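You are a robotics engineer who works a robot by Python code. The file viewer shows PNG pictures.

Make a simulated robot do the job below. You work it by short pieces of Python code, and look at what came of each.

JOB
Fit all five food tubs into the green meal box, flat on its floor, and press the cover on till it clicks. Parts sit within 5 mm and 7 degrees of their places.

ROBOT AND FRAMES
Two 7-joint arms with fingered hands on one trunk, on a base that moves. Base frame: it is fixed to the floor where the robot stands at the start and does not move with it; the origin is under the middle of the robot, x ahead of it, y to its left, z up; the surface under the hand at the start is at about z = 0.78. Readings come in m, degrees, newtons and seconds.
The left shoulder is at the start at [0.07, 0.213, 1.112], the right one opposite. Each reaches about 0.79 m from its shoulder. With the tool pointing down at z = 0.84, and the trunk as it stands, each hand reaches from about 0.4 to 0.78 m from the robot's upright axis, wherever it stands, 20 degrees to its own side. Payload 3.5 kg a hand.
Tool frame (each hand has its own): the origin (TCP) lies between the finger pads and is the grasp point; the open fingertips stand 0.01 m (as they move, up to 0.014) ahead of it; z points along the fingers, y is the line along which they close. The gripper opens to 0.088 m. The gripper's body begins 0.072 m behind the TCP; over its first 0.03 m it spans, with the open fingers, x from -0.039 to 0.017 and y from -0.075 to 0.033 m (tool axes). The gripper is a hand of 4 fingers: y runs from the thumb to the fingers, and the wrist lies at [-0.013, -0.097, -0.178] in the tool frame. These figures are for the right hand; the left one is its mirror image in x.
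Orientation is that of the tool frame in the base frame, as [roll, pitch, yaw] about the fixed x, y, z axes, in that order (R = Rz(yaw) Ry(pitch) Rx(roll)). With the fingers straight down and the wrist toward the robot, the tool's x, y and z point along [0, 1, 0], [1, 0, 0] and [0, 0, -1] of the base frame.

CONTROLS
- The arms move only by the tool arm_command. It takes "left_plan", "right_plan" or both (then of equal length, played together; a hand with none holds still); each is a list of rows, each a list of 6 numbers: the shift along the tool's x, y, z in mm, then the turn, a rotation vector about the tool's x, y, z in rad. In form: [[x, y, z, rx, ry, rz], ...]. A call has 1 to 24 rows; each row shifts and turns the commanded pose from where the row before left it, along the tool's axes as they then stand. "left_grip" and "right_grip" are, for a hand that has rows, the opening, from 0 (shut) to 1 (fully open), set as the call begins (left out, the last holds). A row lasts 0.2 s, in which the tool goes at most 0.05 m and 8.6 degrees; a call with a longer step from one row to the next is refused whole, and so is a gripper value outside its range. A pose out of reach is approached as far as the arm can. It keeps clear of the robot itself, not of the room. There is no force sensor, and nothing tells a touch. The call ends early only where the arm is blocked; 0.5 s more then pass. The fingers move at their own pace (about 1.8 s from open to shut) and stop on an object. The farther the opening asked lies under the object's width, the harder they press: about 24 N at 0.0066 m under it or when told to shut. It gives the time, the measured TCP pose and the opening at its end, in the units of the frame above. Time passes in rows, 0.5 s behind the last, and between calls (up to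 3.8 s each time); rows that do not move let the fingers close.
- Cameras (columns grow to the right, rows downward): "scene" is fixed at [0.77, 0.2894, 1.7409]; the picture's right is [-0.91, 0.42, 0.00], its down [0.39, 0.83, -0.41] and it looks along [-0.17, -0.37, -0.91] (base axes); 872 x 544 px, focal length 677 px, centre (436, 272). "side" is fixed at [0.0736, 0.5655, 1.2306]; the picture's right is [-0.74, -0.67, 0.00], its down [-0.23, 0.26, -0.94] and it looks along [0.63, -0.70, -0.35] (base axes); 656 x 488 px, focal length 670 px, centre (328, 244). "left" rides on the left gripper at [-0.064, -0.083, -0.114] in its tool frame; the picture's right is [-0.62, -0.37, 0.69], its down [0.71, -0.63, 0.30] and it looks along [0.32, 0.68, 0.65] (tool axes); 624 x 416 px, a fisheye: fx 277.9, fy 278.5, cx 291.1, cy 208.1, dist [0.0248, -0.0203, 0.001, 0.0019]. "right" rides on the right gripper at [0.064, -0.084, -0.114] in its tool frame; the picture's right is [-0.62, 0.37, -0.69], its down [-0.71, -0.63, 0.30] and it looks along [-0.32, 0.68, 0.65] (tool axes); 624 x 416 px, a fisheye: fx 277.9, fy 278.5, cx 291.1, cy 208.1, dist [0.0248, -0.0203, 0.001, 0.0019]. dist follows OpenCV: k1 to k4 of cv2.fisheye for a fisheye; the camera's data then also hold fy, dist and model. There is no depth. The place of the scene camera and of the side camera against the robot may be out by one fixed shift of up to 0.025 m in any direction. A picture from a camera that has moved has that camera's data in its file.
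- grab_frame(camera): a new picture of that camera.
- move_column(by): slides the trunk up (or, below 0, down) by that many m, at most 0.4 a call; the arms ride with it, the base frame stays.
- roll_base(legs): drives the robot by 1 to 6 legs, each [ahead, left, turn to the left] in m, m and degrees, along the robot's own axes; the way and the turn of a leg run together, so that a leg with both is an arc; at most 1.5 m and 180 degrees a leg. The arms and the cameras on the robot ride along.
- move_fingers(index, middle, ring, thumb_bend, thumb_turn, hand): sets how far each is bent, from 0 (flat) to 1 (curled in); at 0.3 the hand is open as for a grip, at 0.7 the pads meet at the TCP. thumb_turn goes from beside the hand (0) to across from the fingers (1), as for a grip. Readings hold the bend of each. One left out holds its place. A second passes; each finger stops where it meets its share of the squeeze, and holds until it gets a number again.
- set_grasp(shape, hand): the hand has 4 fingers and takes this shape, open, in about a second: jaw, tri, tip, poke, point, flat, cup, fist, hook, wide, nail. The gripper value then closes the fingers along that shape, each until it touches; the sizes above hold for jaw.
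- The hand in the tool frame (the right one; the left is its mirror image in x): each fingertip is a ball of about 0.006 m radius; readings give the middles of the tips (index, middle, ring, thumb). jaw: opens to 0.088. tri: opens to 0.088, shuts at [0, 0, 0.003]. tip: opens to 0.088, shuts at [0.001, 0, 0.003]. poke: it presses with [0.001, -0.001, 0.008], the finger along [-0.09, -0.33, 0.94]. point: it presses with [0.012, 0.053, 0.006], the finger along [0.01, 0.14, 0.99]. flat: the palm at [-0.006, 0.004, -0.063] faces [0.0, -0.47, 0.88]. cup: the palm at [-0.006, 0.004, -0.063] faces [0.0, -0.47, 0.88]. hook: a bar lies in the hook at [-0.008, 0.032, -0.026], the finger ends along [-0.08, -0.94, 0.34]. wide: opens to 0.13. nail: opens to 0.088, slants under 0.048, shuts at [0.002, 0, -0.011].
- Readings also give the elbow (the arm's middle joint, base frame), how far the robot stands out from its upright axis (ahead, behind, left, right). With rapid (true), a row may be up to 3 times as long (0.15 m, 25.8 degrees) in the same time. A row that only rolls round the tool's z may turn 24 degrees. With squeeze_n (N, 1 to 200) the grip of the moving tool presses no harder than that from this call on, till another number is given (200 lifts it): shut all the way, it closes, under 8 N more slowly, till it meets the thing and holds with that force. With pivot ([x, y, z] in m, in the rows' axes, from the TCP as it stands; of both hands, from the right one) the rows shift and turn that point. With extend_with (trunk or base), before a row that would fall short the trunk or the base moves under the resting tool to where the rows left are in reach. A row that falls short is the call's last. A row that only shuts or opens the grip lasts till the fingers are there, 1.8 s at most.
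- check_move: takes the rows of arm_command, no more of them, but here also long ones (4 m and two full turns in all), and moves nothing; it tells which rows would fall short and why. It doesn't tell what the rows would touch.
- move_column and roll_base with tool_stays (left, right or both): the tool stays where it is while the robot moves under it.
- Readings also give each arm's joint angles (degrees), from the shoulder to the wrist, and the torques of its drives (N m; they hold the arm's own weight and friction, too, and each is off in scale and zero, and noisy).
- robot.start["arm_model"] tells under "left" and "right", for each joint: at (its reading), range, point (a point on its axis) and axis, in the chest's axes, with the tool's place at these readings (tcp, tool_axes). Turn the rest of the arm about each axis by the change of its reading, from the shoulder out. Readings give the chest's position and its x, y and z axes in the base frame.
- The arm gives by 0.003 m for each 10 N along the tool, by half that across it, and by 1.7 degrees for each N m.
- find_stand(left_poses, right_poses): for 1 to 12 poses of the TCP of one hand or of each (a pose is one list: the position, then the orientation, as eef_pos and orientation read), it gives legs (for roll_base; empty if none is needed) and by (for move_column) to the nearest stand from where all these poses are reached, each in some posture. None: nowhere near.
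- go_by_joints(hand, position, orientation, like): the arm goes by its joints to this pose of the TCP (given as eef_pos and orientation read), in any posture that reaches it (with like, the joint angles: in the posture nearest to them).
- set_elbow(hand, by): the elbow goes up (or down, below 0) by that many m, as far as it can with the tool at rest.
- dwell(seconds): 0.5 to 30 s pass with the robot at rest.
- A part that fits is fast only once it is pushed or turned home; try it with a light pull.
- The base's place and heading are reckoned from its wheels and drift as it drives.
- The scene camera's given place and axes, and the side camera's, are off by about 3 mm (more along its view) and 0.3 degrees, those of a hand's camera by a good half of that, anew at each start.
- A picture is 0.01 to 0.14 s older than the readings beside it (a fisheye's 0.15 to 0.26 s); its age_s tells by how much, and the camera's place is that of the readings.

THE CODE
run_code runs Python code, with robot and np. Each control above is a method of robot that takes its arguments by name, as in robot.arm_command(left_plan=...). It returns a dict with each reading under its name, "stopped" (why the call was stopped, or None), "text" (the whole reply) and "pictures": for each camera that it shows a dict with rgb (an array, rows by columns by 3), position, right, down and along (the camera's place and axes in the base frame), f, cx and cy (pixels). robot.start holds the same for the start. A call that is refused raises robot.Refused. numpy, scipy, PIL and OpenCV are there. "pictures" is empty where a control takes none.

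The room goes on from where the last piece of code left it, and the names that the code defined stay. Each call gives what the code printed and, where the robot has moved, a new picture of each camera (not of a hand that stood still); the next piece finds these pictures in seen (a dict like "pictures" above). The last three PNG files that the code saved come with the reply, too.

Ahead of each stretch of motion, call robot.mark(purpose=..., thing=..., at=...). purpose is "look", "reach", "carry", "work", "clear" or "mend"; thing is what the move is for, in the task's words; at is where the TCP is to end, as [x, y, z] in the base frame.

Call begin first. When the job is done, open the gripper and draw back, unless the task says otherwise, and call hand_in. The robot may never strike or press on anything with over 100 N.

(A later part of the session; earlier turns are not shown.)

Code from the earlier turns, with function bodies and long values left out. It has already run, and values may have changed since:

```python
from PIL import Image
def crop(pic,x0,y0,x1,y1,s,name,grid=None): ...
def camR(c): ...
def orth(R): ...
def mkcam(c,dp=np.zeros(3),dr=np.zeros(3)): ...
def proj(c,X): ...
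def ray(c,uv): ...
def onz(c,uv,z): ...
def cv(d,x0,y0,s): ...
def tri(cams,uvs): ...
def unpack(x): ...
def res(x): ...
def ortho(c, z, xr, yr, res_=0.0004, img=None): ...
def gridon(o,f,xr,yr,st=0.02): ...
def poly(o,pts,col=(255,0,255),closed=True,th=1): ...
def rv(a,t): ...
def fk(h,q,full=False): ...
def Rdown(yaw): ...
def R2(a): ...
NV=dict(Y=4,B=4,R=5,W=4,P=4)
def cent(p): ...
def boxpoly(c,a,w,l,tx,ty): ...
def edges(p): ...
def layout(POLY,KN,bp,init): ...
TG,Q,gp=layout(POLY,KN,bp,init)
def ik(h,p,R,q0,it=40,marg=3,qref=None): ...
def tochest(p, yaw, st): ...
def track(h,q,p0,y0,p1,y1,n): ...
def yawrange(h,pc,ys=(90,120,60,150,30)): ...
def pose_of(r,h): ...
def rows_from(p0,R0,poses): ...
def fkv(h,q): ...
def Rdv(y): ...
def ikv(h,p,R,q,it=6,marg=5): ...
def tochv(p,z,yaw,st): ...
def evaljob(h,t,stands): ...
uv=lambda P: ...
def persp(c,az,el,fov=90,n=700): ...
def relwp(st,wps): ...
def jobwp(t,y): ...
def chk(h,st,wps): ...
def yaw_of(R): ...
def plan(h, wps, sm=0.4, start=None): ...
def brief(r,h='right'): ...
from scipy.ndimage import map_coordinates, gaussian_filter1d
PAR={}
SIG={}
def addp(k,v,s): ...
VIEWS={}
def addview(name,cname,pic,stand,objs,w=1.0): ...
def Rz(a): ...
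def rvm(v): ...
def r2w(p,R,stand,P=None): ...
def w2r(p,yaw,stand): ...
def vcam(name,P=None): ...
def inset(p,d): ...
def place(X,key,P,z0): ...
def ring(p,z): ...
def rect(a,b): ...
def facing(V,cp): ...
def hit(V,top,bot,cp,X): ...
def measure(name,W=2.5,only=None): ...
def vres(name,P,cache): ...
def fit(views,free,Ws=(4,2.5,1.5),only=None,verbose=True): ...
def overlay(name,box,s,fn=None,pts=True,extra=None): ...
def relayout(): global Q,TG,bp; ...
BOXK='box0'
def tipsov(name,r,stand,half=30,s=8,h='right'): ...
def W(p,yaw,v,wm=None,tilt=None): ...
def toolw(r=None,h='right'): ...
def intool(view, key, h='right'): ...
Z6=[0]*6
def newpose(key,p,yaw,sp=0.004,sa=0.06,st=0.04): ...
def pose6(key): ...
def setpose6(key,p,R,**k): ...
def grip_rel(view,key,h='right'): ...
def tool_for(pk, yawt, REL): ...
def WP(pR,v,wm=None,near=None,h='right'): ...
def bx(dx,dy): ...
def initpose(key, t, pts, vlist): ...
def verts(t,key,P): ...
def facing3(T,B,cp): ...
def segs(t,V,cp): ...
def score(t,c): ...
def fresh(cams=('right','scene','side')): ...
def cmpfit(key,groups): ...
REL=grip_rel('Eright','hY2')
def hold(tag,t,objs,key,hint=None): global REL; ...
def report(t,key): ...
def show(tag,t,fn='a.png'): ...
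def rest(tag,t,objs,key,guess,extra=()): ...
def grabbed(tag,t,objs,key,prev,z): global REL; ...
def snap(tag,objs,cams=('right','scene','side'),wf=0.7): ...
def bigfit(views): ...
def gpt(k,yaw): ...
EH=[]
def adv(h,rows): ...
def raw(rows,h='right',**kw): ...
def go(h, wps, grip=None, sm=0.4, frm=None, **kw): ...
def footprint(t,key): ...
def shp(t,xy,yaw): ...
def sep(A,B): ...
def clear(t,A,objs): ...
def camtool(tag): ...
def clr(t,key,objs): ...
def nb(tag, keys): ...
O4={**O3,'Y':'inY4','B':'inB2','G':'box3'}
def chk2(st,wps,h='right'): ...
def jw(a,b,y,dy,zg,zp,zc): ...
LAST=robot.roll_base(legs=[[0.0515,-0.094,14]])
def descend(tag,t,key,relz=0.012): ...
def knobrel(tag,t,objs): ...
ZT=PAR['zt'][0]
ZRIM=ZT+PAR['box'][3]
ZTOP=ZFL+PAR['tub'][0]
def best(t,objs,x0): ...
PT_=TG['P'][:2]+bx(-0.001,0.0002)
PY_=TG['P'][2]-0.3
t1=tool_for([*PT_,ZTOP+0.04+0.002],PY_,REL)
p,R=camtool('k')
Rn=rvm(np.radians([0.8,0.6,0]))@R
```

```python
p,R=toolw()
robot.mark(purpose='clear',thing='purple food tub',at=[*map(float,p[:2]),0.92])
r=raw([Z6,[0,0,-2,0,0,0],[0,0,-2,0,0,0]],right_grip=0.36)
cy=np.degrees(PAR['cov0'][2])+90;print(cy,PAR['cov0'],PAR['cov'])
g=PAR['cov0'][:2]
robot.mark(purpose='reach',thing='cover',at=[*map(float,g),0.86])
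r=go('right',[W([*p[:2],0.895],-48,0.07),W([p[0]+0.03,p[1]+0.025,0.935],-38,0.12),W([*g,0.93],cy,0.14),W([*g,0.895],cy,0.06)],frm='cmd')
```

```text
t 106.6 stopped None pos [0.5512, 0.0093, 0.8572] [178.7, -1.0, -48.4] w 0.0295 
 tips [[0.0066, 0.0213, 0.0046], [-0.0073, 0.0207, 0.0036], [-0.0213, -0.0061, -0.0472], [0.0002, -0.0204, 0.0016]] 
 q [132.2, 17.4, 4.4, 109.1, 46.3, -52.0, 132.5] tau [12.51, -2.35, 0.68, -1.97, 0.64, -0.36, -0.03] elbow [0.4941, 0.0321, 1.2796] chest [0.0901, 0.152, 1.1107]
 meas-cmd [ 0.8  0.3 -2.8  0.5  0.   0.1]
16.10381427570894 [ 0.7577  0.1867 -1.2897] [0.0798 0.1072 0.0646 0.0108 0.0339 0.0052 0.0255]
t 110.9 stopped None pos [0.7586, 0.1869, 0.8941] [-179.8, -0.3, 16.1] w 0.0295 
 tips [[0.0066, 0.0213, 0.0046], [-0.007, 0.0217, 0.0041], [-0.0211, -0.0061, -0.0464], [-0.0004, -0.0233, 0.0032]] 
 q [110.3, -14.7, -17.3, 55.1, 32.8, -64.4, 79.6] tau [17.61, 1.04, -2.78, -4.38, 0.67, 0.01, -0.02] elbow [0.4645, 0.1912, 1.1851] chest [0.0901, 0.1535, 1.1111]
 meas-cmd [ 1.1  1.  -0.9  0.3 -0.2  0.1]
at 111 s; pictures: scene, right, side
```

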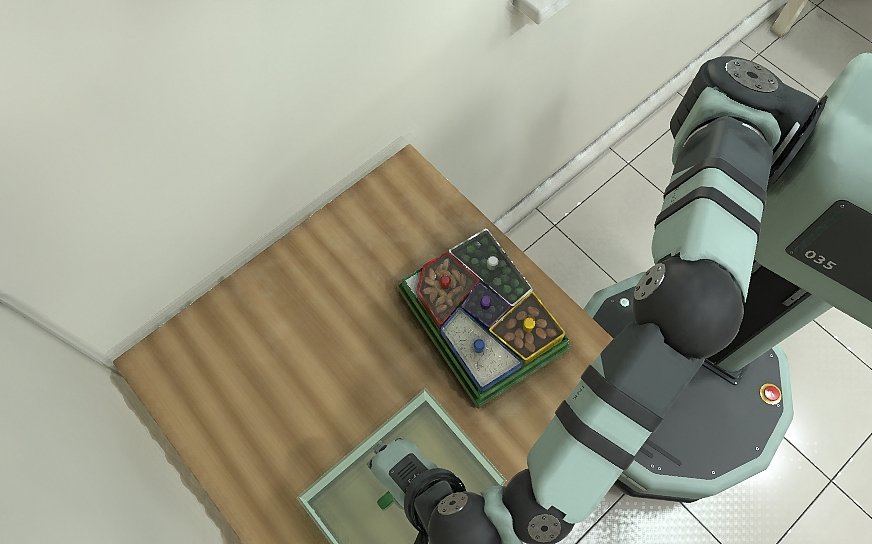

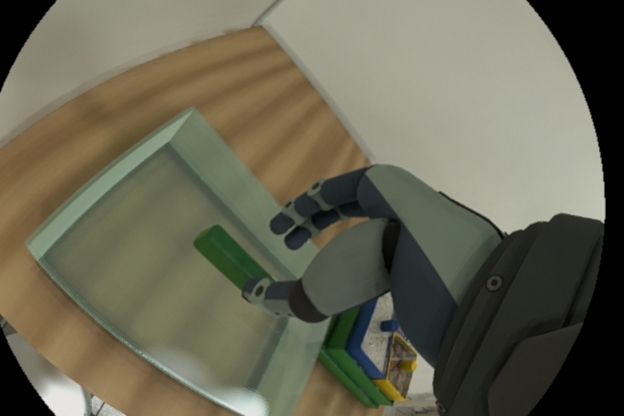

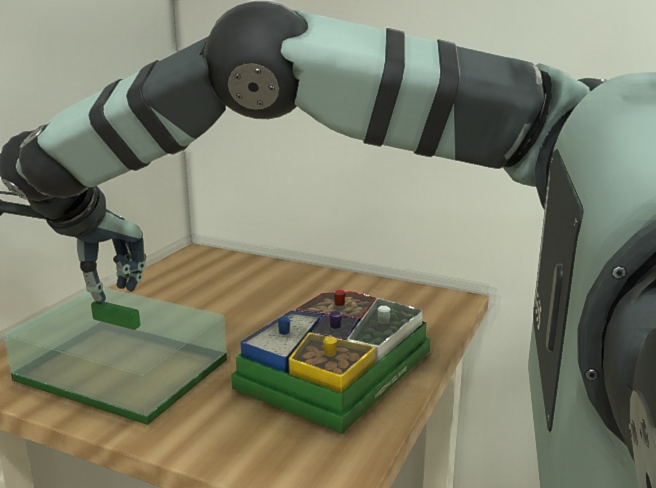

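```python
O5=dict(O4)
for t in 'YBWR': addp('in%s9'%t,PAR[O4[t]],[0.003,0.003,0.05]);O5[t]='in%s9'%t
addp('box9',PAR['box0'],[0.002,0.002,0.01]);O5['G']='box9'
rest('m','P',O5,'inP9',PAR['hP5'][:3],['in%s9'%t for t in 'YBWR']+['box9']);O5['P']='inP9'
for t in NV: report(t,O5[t])
print('box',(PAR['box9']-PAR['box0'])*1000)
for t in NV:
    k=onz(vcam('mscene'),proj(vcam('mscene'),verts(t,O5[t],PAR)['kt'].mean(0)),0.86)
a=crop(seen['scene'],390,220,580,420,4,None);b=overlay('mscene',(390,220,580,420),4);Image.fromarray(np.hstack([a,b])).save('a.png')
a=crop(seen['side'],220,275,440,440,4,None);b=overlay('mside',(220,275,440,440),4,pts=False);Image.fromarray(np.hstack([a,b])).save('b.png')
overlay('mright',(0,80,400,416),4,'c.png');
```

```text
{'mright': (172, 0.28), 'mscene': (362, 0.16), 'mside': (392, 0.19)}
P off target (box axes, mm) [-0.7 -0.4] yaw 6.19
n [-0.2476 -0.1929  0.4361 -0.8129  1.6649 -1.657 ]
Y off target (box axes, mm) [-0.  -0.5] yaw 1.35
B off target (box axes, mm) [1.1 1.3] yaw 0.09
R off target (box axes, mm) [-2.  -0.4] yaw -0.86
W off target (box axes, mm) [-1.2 -0.8] yaw 0.07
P off target (box axes, mm) [-0.7 -0.4] yaw 6.19
box [ 0.3735 -0.1115  0.3324]
at 111 s; pictures: a.png, b.png, c.png
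```

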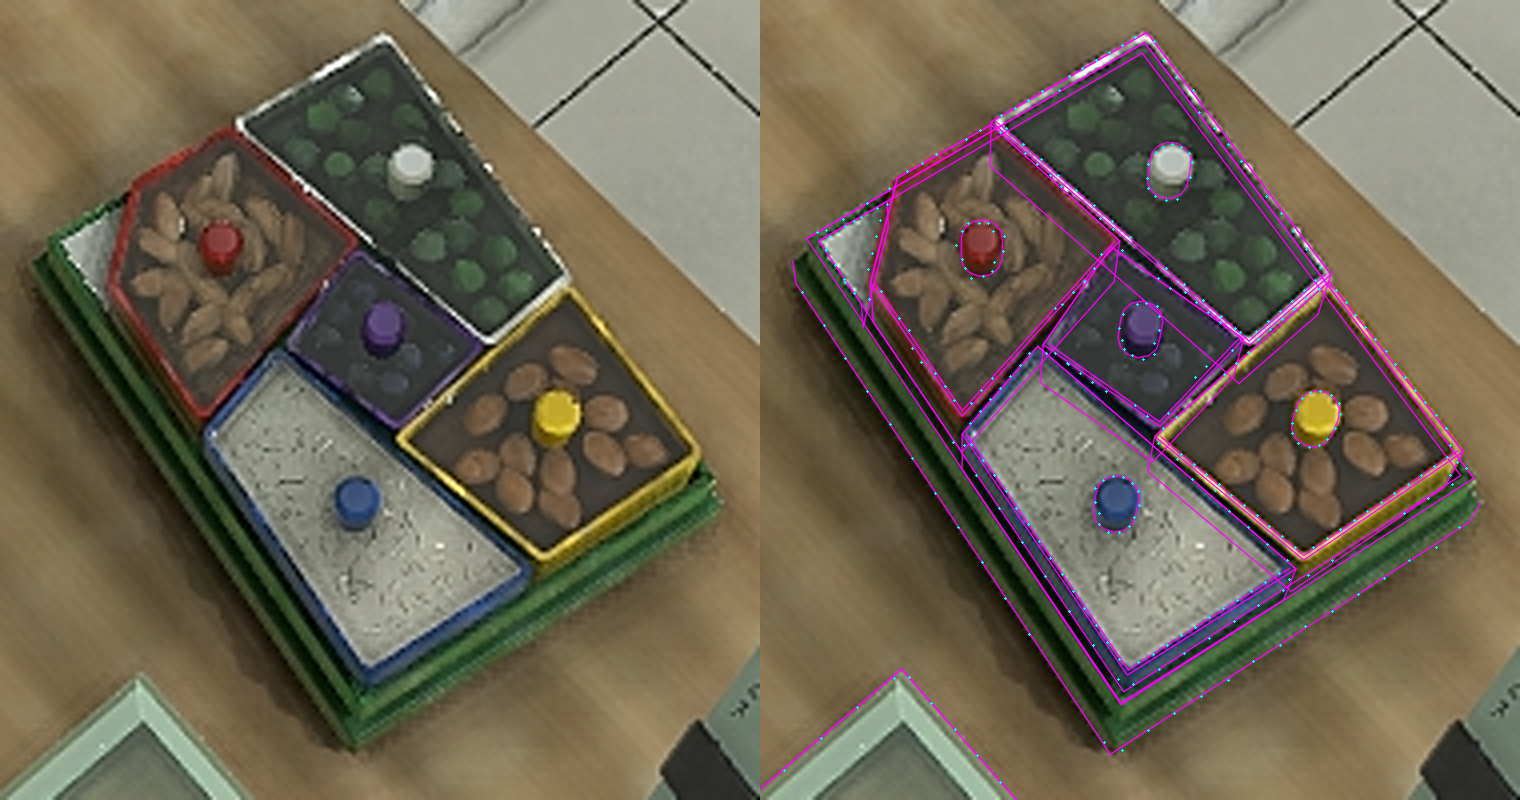

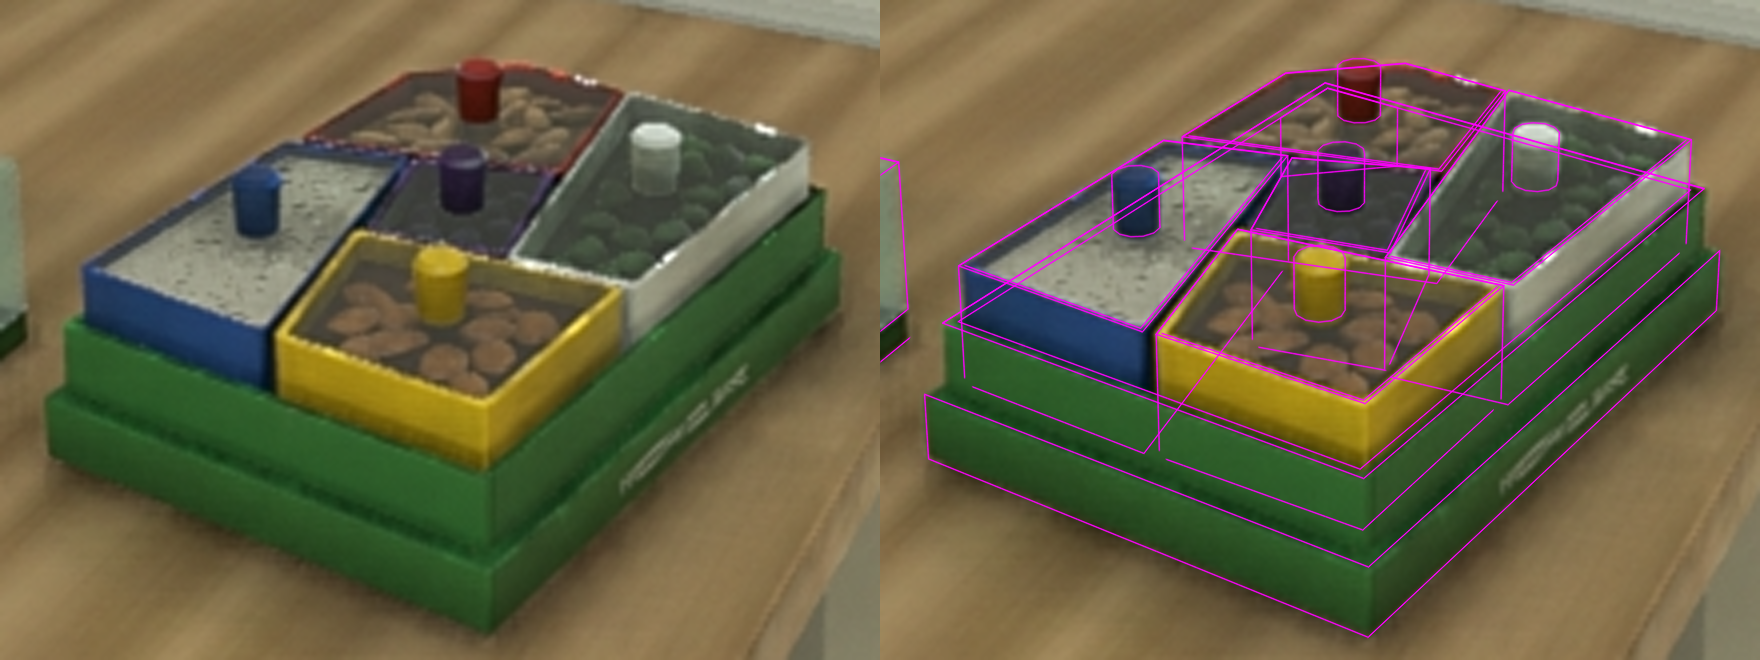

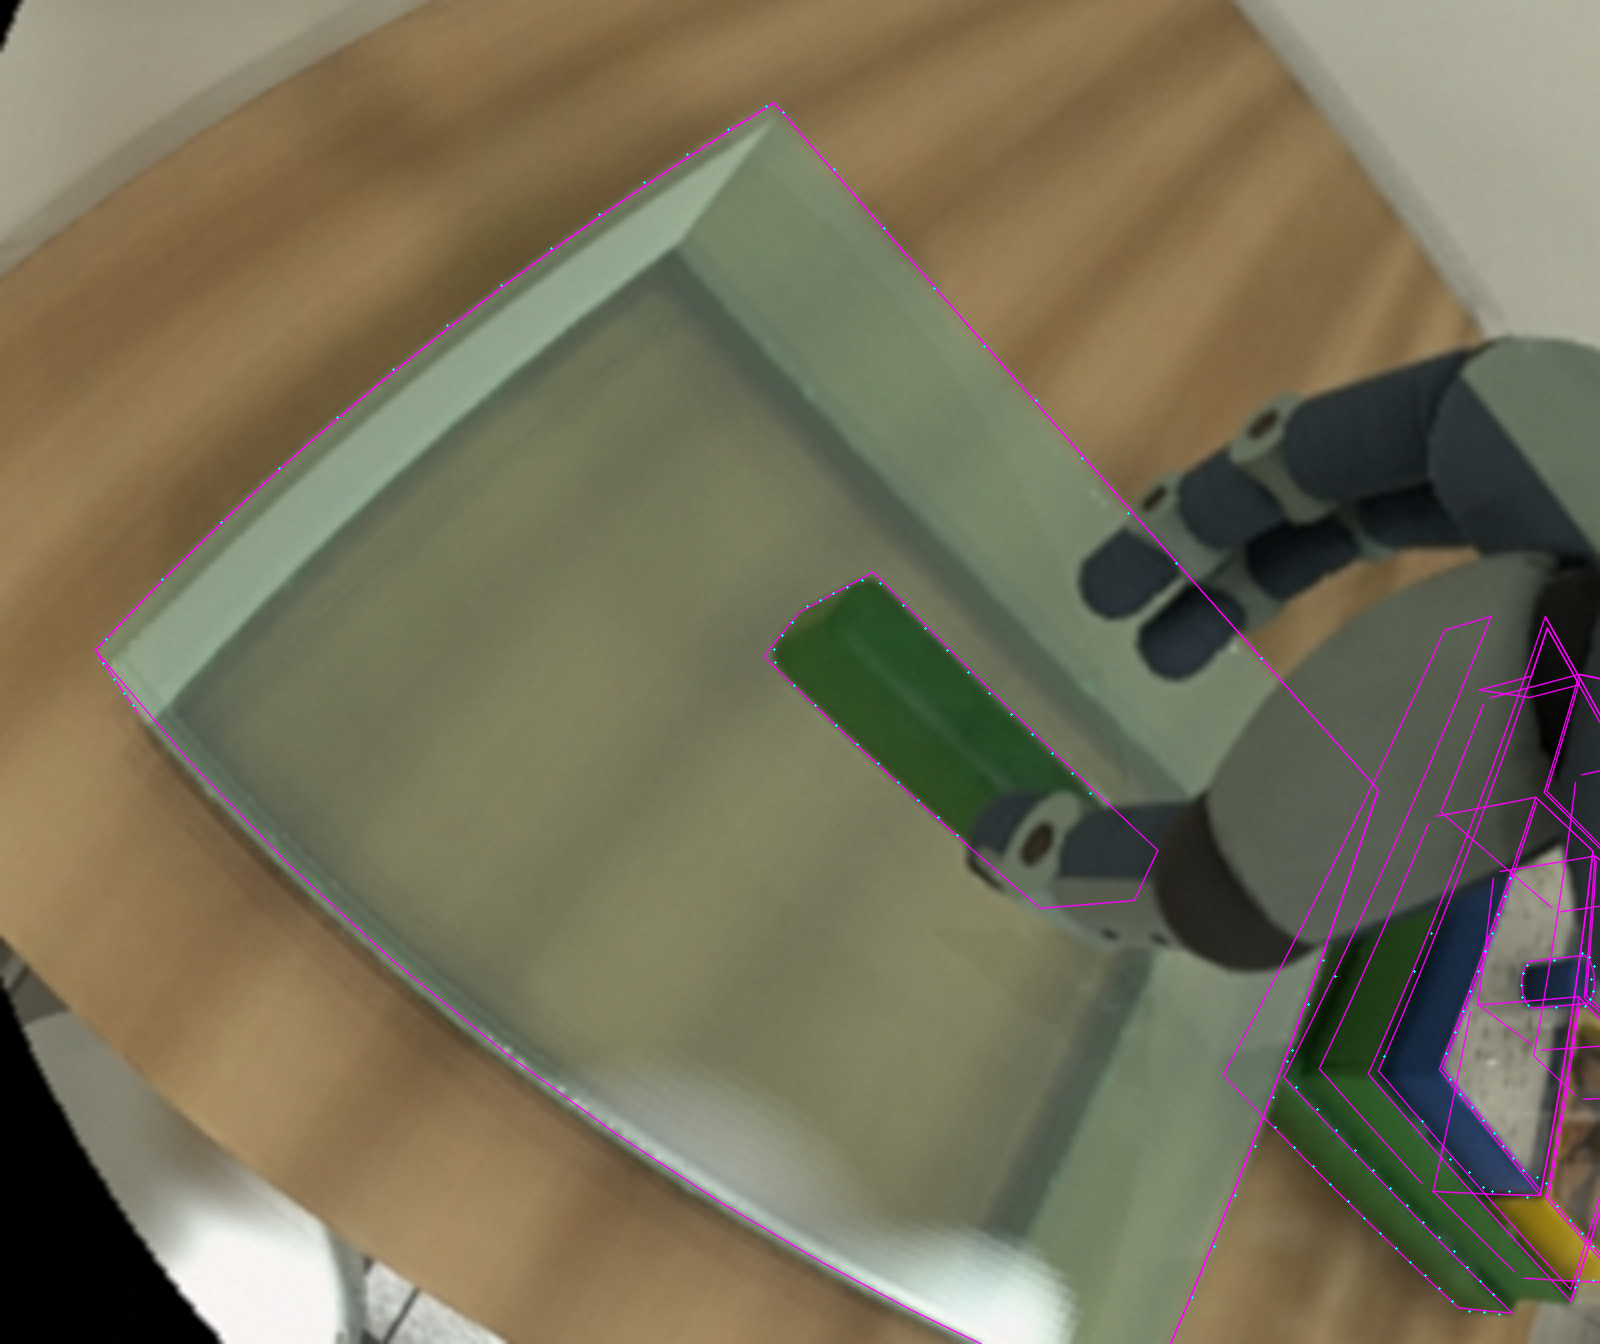

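```python
def orthoP(tag,keyP):
    xr=(0.505,0.60);yr=(-0.04,0.055);ims=[]
    o,f=ortho(vcam(tag),ZTOP,xr,yr,0.00014);ims.append(o.copy())
    poly(o,f(shp('P',TG['P'][:2],TG['P'][2])),(0,255,255));poly(o,f(footprint('P',keyP)),(255,0,255));ims.append(o)
    return np.hstack(ims)
Image.fromarray(orthoP('mscene','inP9')).save('a.png')
print(PAR['shP'].reshape(-1,2)*1000)
```

```text
[[ 20.3183 -31.02  ]
 [-23.932  -23.6857]
 [-20.7555  26.95  ]
 [ 24.3791  26.906 ]]
at 111 s; pictures: a.png
```

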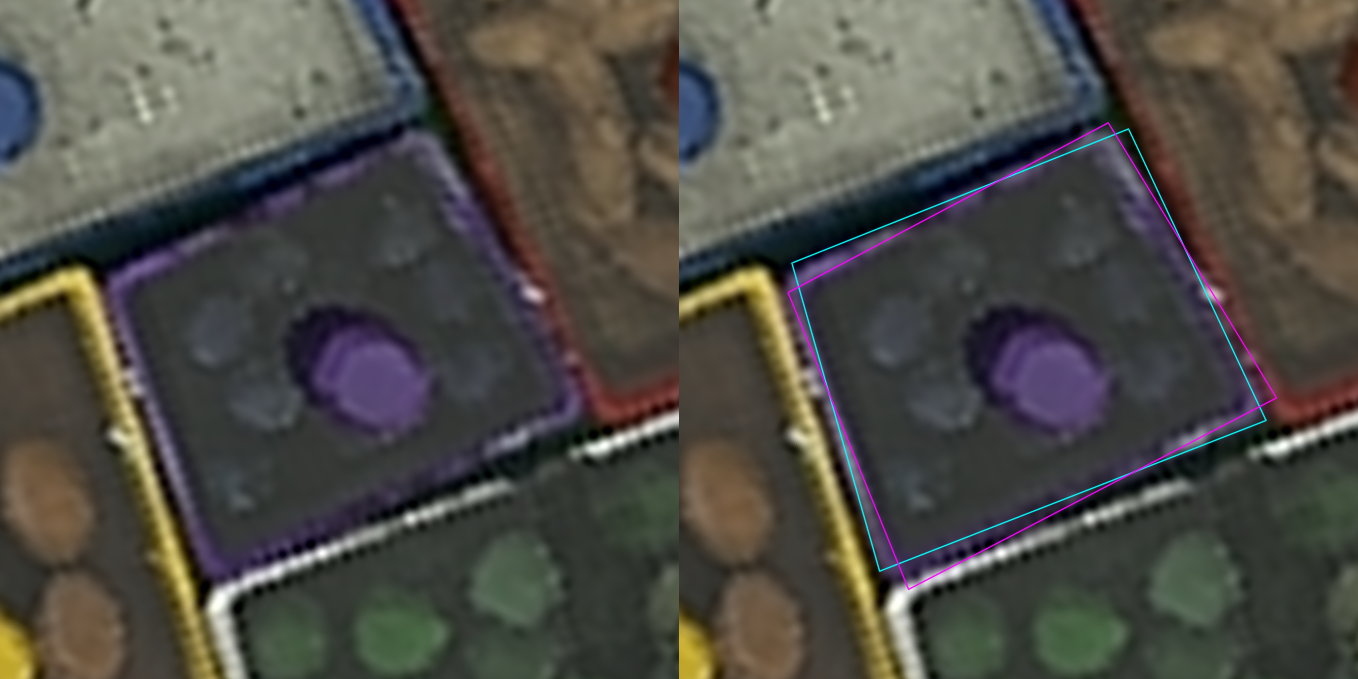

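```python
def rimfit(view,z,x0):
    c=vcam(view);img=c['rgb'].astype(np.float32);pur=(img[...,0]+img[...,2])/2-img[...,1];pur=np.minimum(pur,np.minimum(img[...,0],img[...,2])-img[...,1]+8)
    base=inset(PAR['shP'].reshape(-1,2),0.0011);s=np.linspace(0.08,0.92,25)[:,None]
    pts=np.vstack([base[i]*(1-s)+base[(i+1)%4]*s for i in range(4)]);res=[]
    for a in np.arange(-8,8.1,0.5):
        bst=(-9,)
        for dx in np.arange(-2.5,2.6,0.25):
            for dy in np.arange(-2.5,2.6,0.25):
                u=proj(c,ring(pts@R2(x0[2]+a).T+x0[:2]+np.array([dx,dy])/1000,z));bst=max(bst,(map_coordinates(pur,[u[:,1],u[:,0]],order=1).mean(),dx,dy))
        res.append((a,*bst))
    res=np.array(res);i=res[:,1].argmax();w=res[max(0,i-4):i+5];p=np.polyfit(w[:,0],w[:,1],2);print(view,'yaw',round(-p[1]/2/p[0],2),res[i])
rimfit('mscene',ZTOP,TG['P'])
rimfit('0scene',ZT+PAR['tub'][0],np.r_[PAR['poP0'][:2],0])
for t,i,j in(('B',3,1),('R',2,2),('W',3,3),('Y',3,0)):
    A=shp(t,TG[t][:2],TG[t][2]);B=shp('P',TG['P'][:2],TG['P'][2]);a=A[(i+1)%len(A)]-A[i];b=B[j]-B[(j+1)%4];print(t,round(np.degrees(np.arctan2(a[0]*b[1]-a[1]*b[0],a@b)),2))
```

```text
mscene yaw 4.51 [ 4.5    13.1248 -0.5     0.75  ]
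0scene yaw -0.02 [ 0.     23.6627 -1.25    1.    ]
B -0.22
R -0.34
W 0.46
Y -0.19
at 111 s; pictures: none, as the robot has not moved
```

```python
PAR['inP9'][2]=np.radians(TG['P'][2]+4.5)
addp('cov2',[0.0675],[0.002])
_verts1=verts
def verts(t,key,P):
    V=_verts1(t,key,P)
    if t=='C':
        up=V['top'][0]-V['bot'][0];up/=np.linalg.norm(up);V['kb']=V['kb']+up*(P['cov2'][0]-P['cov'][2])
    return V
SIG['cov'][2]=0.001
cv_=['0scene','0side','0right','0left','Aright','Tright','Xright','Yright','Rright','mright','mside','cright']
sd=fit(cv_,['cov','cov2','cov0','n_mright'],Ws=(2,1.5));print(PAR['cov']*1000,PAR['cov2'],PAR['cov0'],sd['cov']*1000)
pt,Rt=camtool('m');print(pt,toolw()[0],'handle in tool',Rt.T@(verts('C','cov0',PAR)['kt'].mean(0)-pt),yaw_of(Rt))
cy=np.degrees(PAR['cov0'][2])+90;g=PAR['cov0'][:2];z=ZT+PAR['cov2'][0]+0.0135
de=(np.array([0.5,1.0,-0.3])-EH[-1][:3])*[0.5,0.5,0.8]/1000
r=go('right',[W([*g,z+0.014],cy,0.05),W([*g,z],cy,0.04)],sm=0.3,frm=(pt+de,Rt))
snap('n',O5);fit(['nright'],['n_nright'],Ws=(5,3,1.5));pt,Rt=camtool('n');print('handle top in tool',Rt.T@(verts('C','cov0',PAR)['kt'].mean(0)-pt),yaw_of(Rt),cy)
overlay('nright',(0,40,400,416),3,'c.png');
```

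```text
{'0scene': (576, 0.18), '0side': (525, 0.21), '0right': (415, 0.24), '0left': (414, 0.16), 'Aright': (292, 0.17), 'Tright': (253, 0.39), 'Xright': (380, 0.22), 'Yright': (275, 0.22), 'Rright': (250, 0.26), 'mright': (170, 0.25), 'mside': (401, 0.18), 'cright': (361, 0.28)}
[ 79.6487 107.5792  64.9019  10.6838  33.8461   5.5028  24.8221] [0.0674] [ 0.758   0.1869 -1.2885] [0.1311 0.1585 0.2228 0.2524 0.211  0.1292 0.3172]
[0.7585 0.1875 0.8951] [0.7588 0.1877 0.8941] handle in tool [-0.0008  0.0005  0.0253] 16.035157348978128
t 113.0 stopped None pos [0.7588, 0.1846, 0.8597] [179.8, 0.1, 16.2] w 0.0295 
 tips [[0.0066, 0.0213, 0.0046], [-0.007, 0.0217, 0.0041], [-0.0211, -0.0061, -0.0464], [-0.0004, -0.0233, 0.0032]] 
 q [105.6, -14.2, -17.2, 52.8, 33.0, -62.8, 81.1] tau [18.27, 0.94, -2.73, -3.75, 0.71, 0.11, -0.01] elbow [0.4695, 0.1892, 1.1623] chest [0.0902, 0.1535, 1.1111]
 meas-cmd [ 1.7 -0.5 -0.7  0.  -0.2  0. ]
{'nright': (134, 0.29)}
handle top in tool [ 0.0005 -0.0023 -0.0101] 16.108106543059456 16.176808393221194
at 113 s; pictures: scene, right, side, c.png
```

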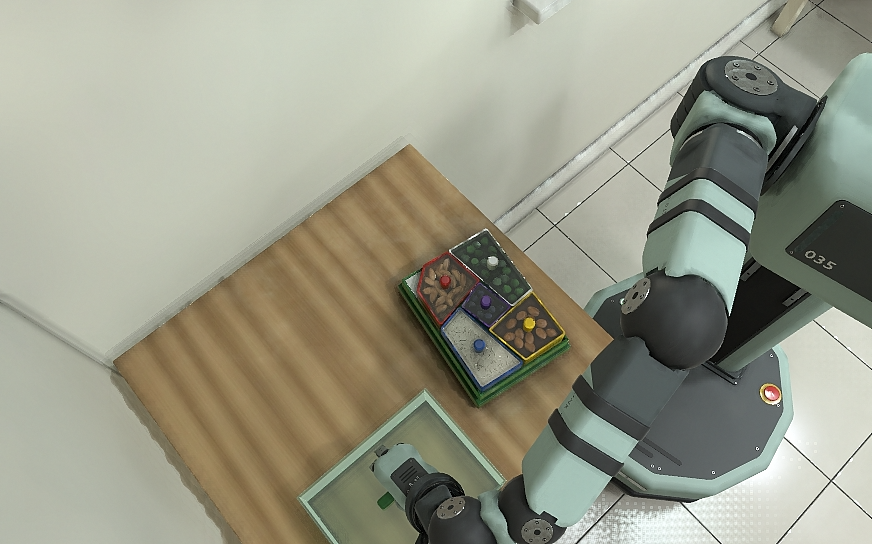

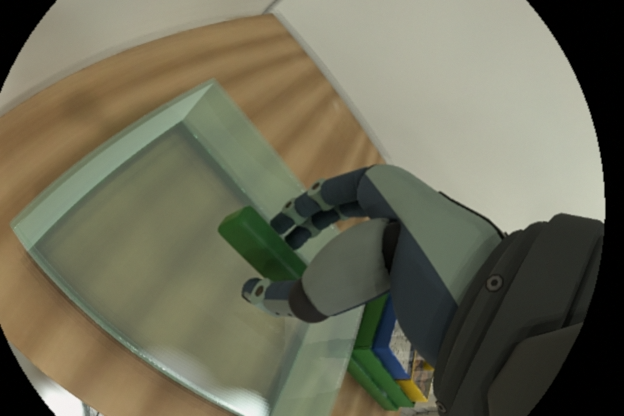

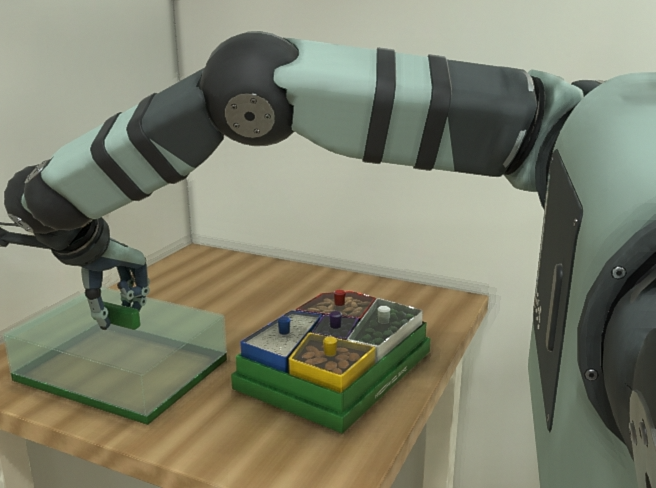

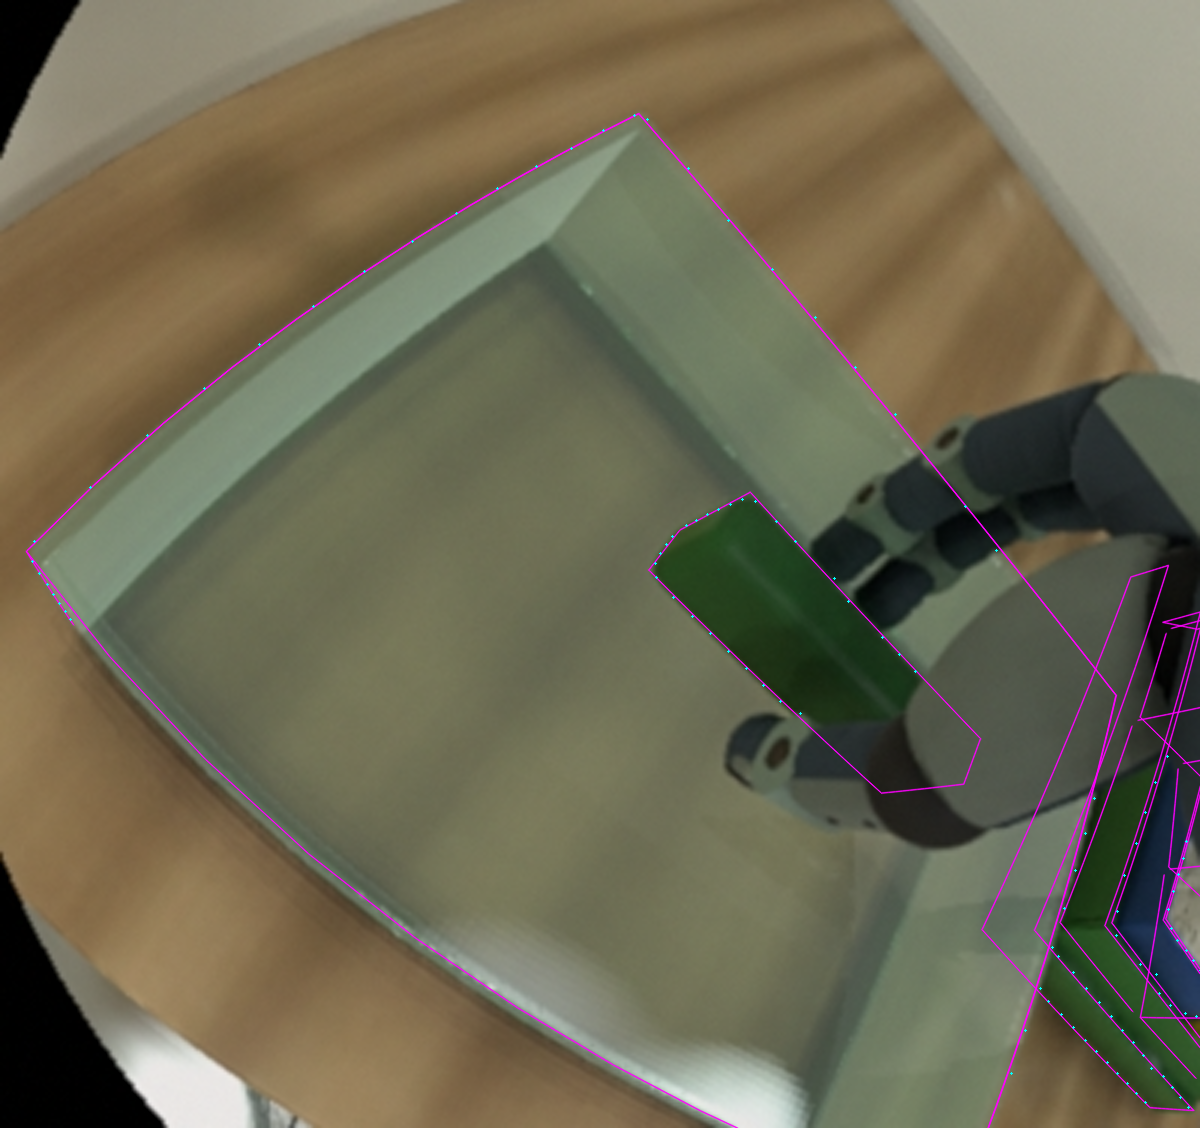

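```python
r=raw([[0,-2,0,0,0,0],Z6,Z6,Z6,Z6],right_grip=0.025,squeeze_n=22)
O6={k:v for k,v in O5.items()}
def covrep(key):
    V=verts('C',key,PAR);k=PAR[BOXK];c=V['bot'].mean(0);d=R2(-np.degrees(k[2]))@(c[:2]-k[:2])*1000;q=PAR[key]
    print('cover bottom centre off (box axes)',d.round(2),'yaw',round((np.degrees(q[2]-k[2])+90)%180-90,2),'corners over rim',((V['bot'][:,2]-ZRIM)*1000).round(1),'tilt',np.degrees(q[4:]).round(2))
_report=report
def report(t,key): return covrep(key) if t=='C' else _report(t,key)
grabbed('o','C',O6,'hC1','cov0',ZT);print(PAR['hC1'],PAR['cov0'])
q=np.array(LAST['right_joint angles']);st=np.array([0.0886,0.1496,29,1.1115])
pp,yp=tochest([0.758,0.187,0.96],16,st)[0],16-29
for P_,y_ in(([0.758,0.187,0.96],16),([0.551,0.006,0.96],-82.3),([0.551,0.006,0.88],-82.3)):
    pc=tochest(P_,y_,st)[0];q,ok=track('right',q,pp,yp,pc,y_-29,12);pp,yp=pc,y_-29;print(ok,q.round(0))
```

```text
t 114.5 stopped None pos [0.7583, 0.1871, 0.8593] [179.8, 0.1, 16.2] w 0.0081 
 tips [[0.0057, 0.0098, 0.0039], [-0.0071, 0.0086, 0.0034], [-0.0206, -0.0058, -0.0483], [0.0006, -0.0114, 0.0022]] 
 q [105.3, -14.4, -17.2, 52.5, 33.0, -63.0, 81.2] tau [18.71, -0.01, -3.0, -3.75, 0.84, 0.1, 0.02] elbow [0.4685, 0.1946, 1.1614] chest [0.0904, 0.1536, 1.1111]
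 meas-cmd [ 1.7  0.  -1.1  0.  -0.2  0. ]
{'oright': (135, 0.29), 'oscene': (362, 0.16), 'oside': (395, 0.19)}
cover bottom centre off (box axes) [228.61 151.72] yaw -81.56 corners over rim [-45.4 -46.5 -47.1 -46. ] tilt [-0.41  0.04]
n [-0.1281 -0.6818 -0.1979  0.5837 -1.6512 -2.4251] rel [-0.7959 -0.7089 38.755 ]
[ 0.7574  0.1878 -1.2887  0.7802 -0.0072  0.0007] [ 0.758   0.1869 -1.2885]
True [116. -16. -21.  54.  32. -72.  75.]
True [145.  34.  13. 101.  74. -69. 138.]
True [134.  41.  17. 102.  66. -57. 147.]
at 114 s; pictures: scene, right, side
```

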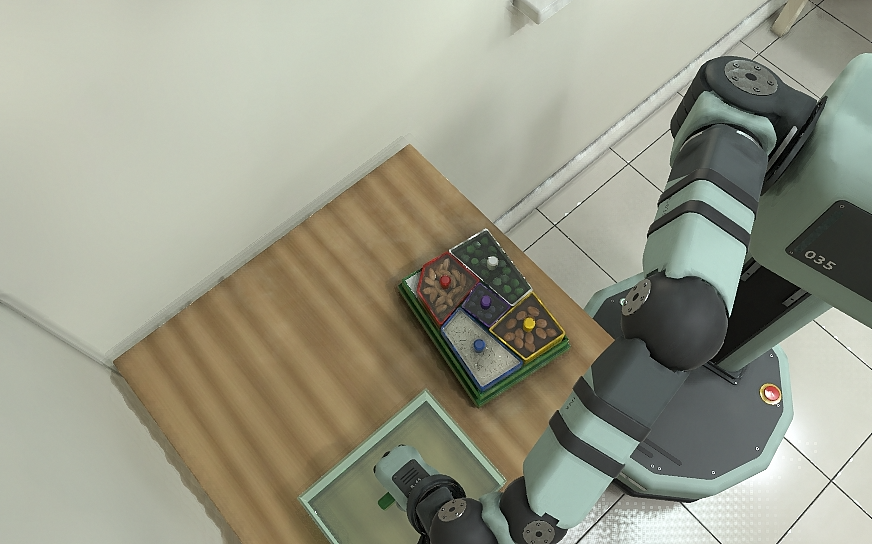

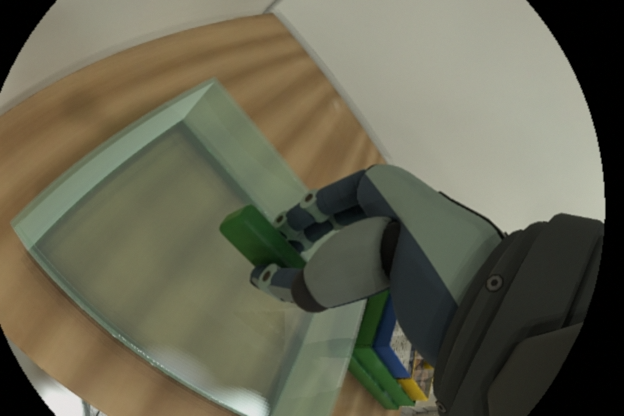

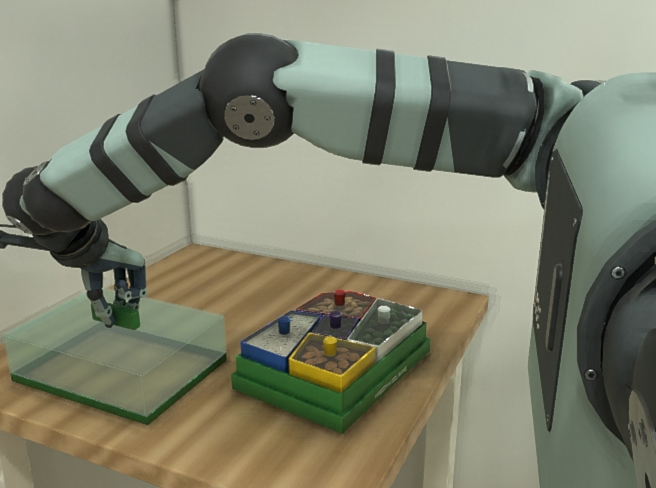

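```python
BOXK='box0';BC=PAR['box0'][:2].copy();BY=np.degrees(PAR['box0'][2])-180
tg=tool_for([*BC,0.872+0.04],BY,REL);print(tg[0],yaw_of(tg[1]))
p,R=toolw()
robot.mark(purpose='carry',thing='cover',at=[*map(float,BC),0.882])
r=go('right',[W(p+[0,0,0.03],16,0.07),W(p+[-0.012,-0.008,0.108],8,0.12),WP((tg[0]+[0,0,0.018],tg[1]),0.13,36,near=-82),WP(tg,0.05,near=-82)],frm='cmd')
```

```text
[0.5505 0.0056 0.9508] -82.31359777633715
t 120.1 stopped None pos [0.549, 0.0044, 0.9491] [-179.8, 0.4, -82.2] w 0.0076 
 tips [[0.0078, 0.0084, 0.0025], [-0.0081, 0.0098, 0.0029], [-0.021, -0.0042, -0.055], [-0.002, -0.012, 0.0023]] 
 q [146.8, 32.7, 8.8, 103.8, 66.0, -68.4, 142.8] tau [10.8, -5.27, 2.72, -2.9, 0.48, -0.5, 0.0] elbow [0.4706, -0.0625, 1.3057] chest [0.0901, 0.1517, 1.1106]
 meas-cmd [-1.1 -0.6 -1.7  0.5  0.1  0.2]
at 120 s; pictures: scene, right, side
```

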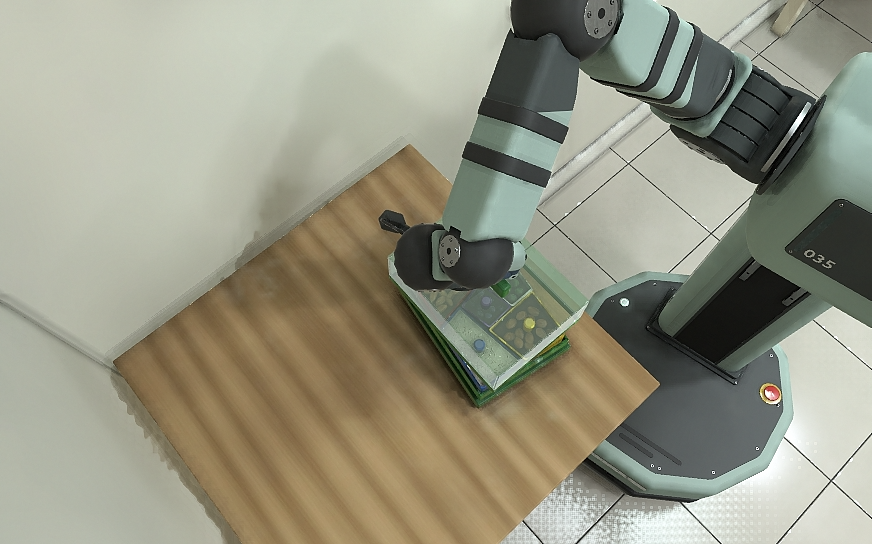

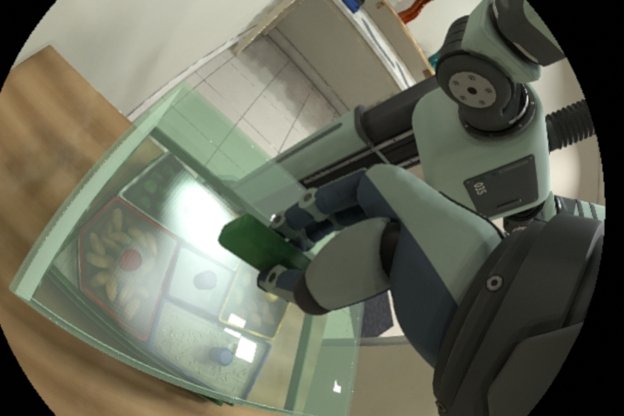

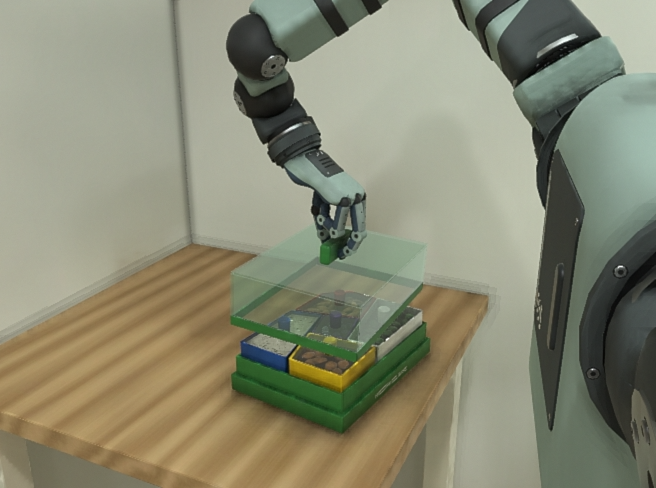

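```python
_hit=hit
def hit(V,top,bot,cp,X):
    if 'band' in V and top=='top': return np.zeros(len(X),bool)   # the cover is clear
    return _hit(V,top,bot,cp,X)
hold('p','C',O6,'hC2')
def showC(tag,pts=True):
    overlay(tag+'right',(0,40,400,416),3,'a.png',pts);overlay(tag+'scene',(370,190,600,430),4,'b.png',pts);overlay(tag+'side',(210,200,460,440),4,'c.png',pts)
_O=dict(O6)
for c in('right','scene','side'): pass
def showC(tag,pts=True):
    for c,box,s,fn in(('right',(0,40,400,416),3,'a.png'),('scene',(370,190,600,430),4,'b.png'),('side',(210,200,460,440),4,'c.png')):
        v=VIEWS[tag+c];keep=v['objs'];M=v['M'];v['objs']={'C':keep['C']};v['M']=[m for m in M if m['t']=='C'];overlay(tag+c,box,s,fn,pts);v['objs']=keep;v['M']=M
showC('p')
```

```text
{'pright': (51, 0.35), 'pscene': (115, 0.22), 'pside': (249, 0.22)}
cover bottom centre off (box axes) [0.36 1.3 ] yaw 4.41 corners over rim [45.4 48.9 41.8 38.4] tilt [ 2.1  -0.82]
n [ 0.0003 -1.2712  0.1737 -3.0881  0.0929  2.2068] rel [-2.7023 -1.8449 39.0725]
at 120 s; pictures: a.png, b.png, c.png
```

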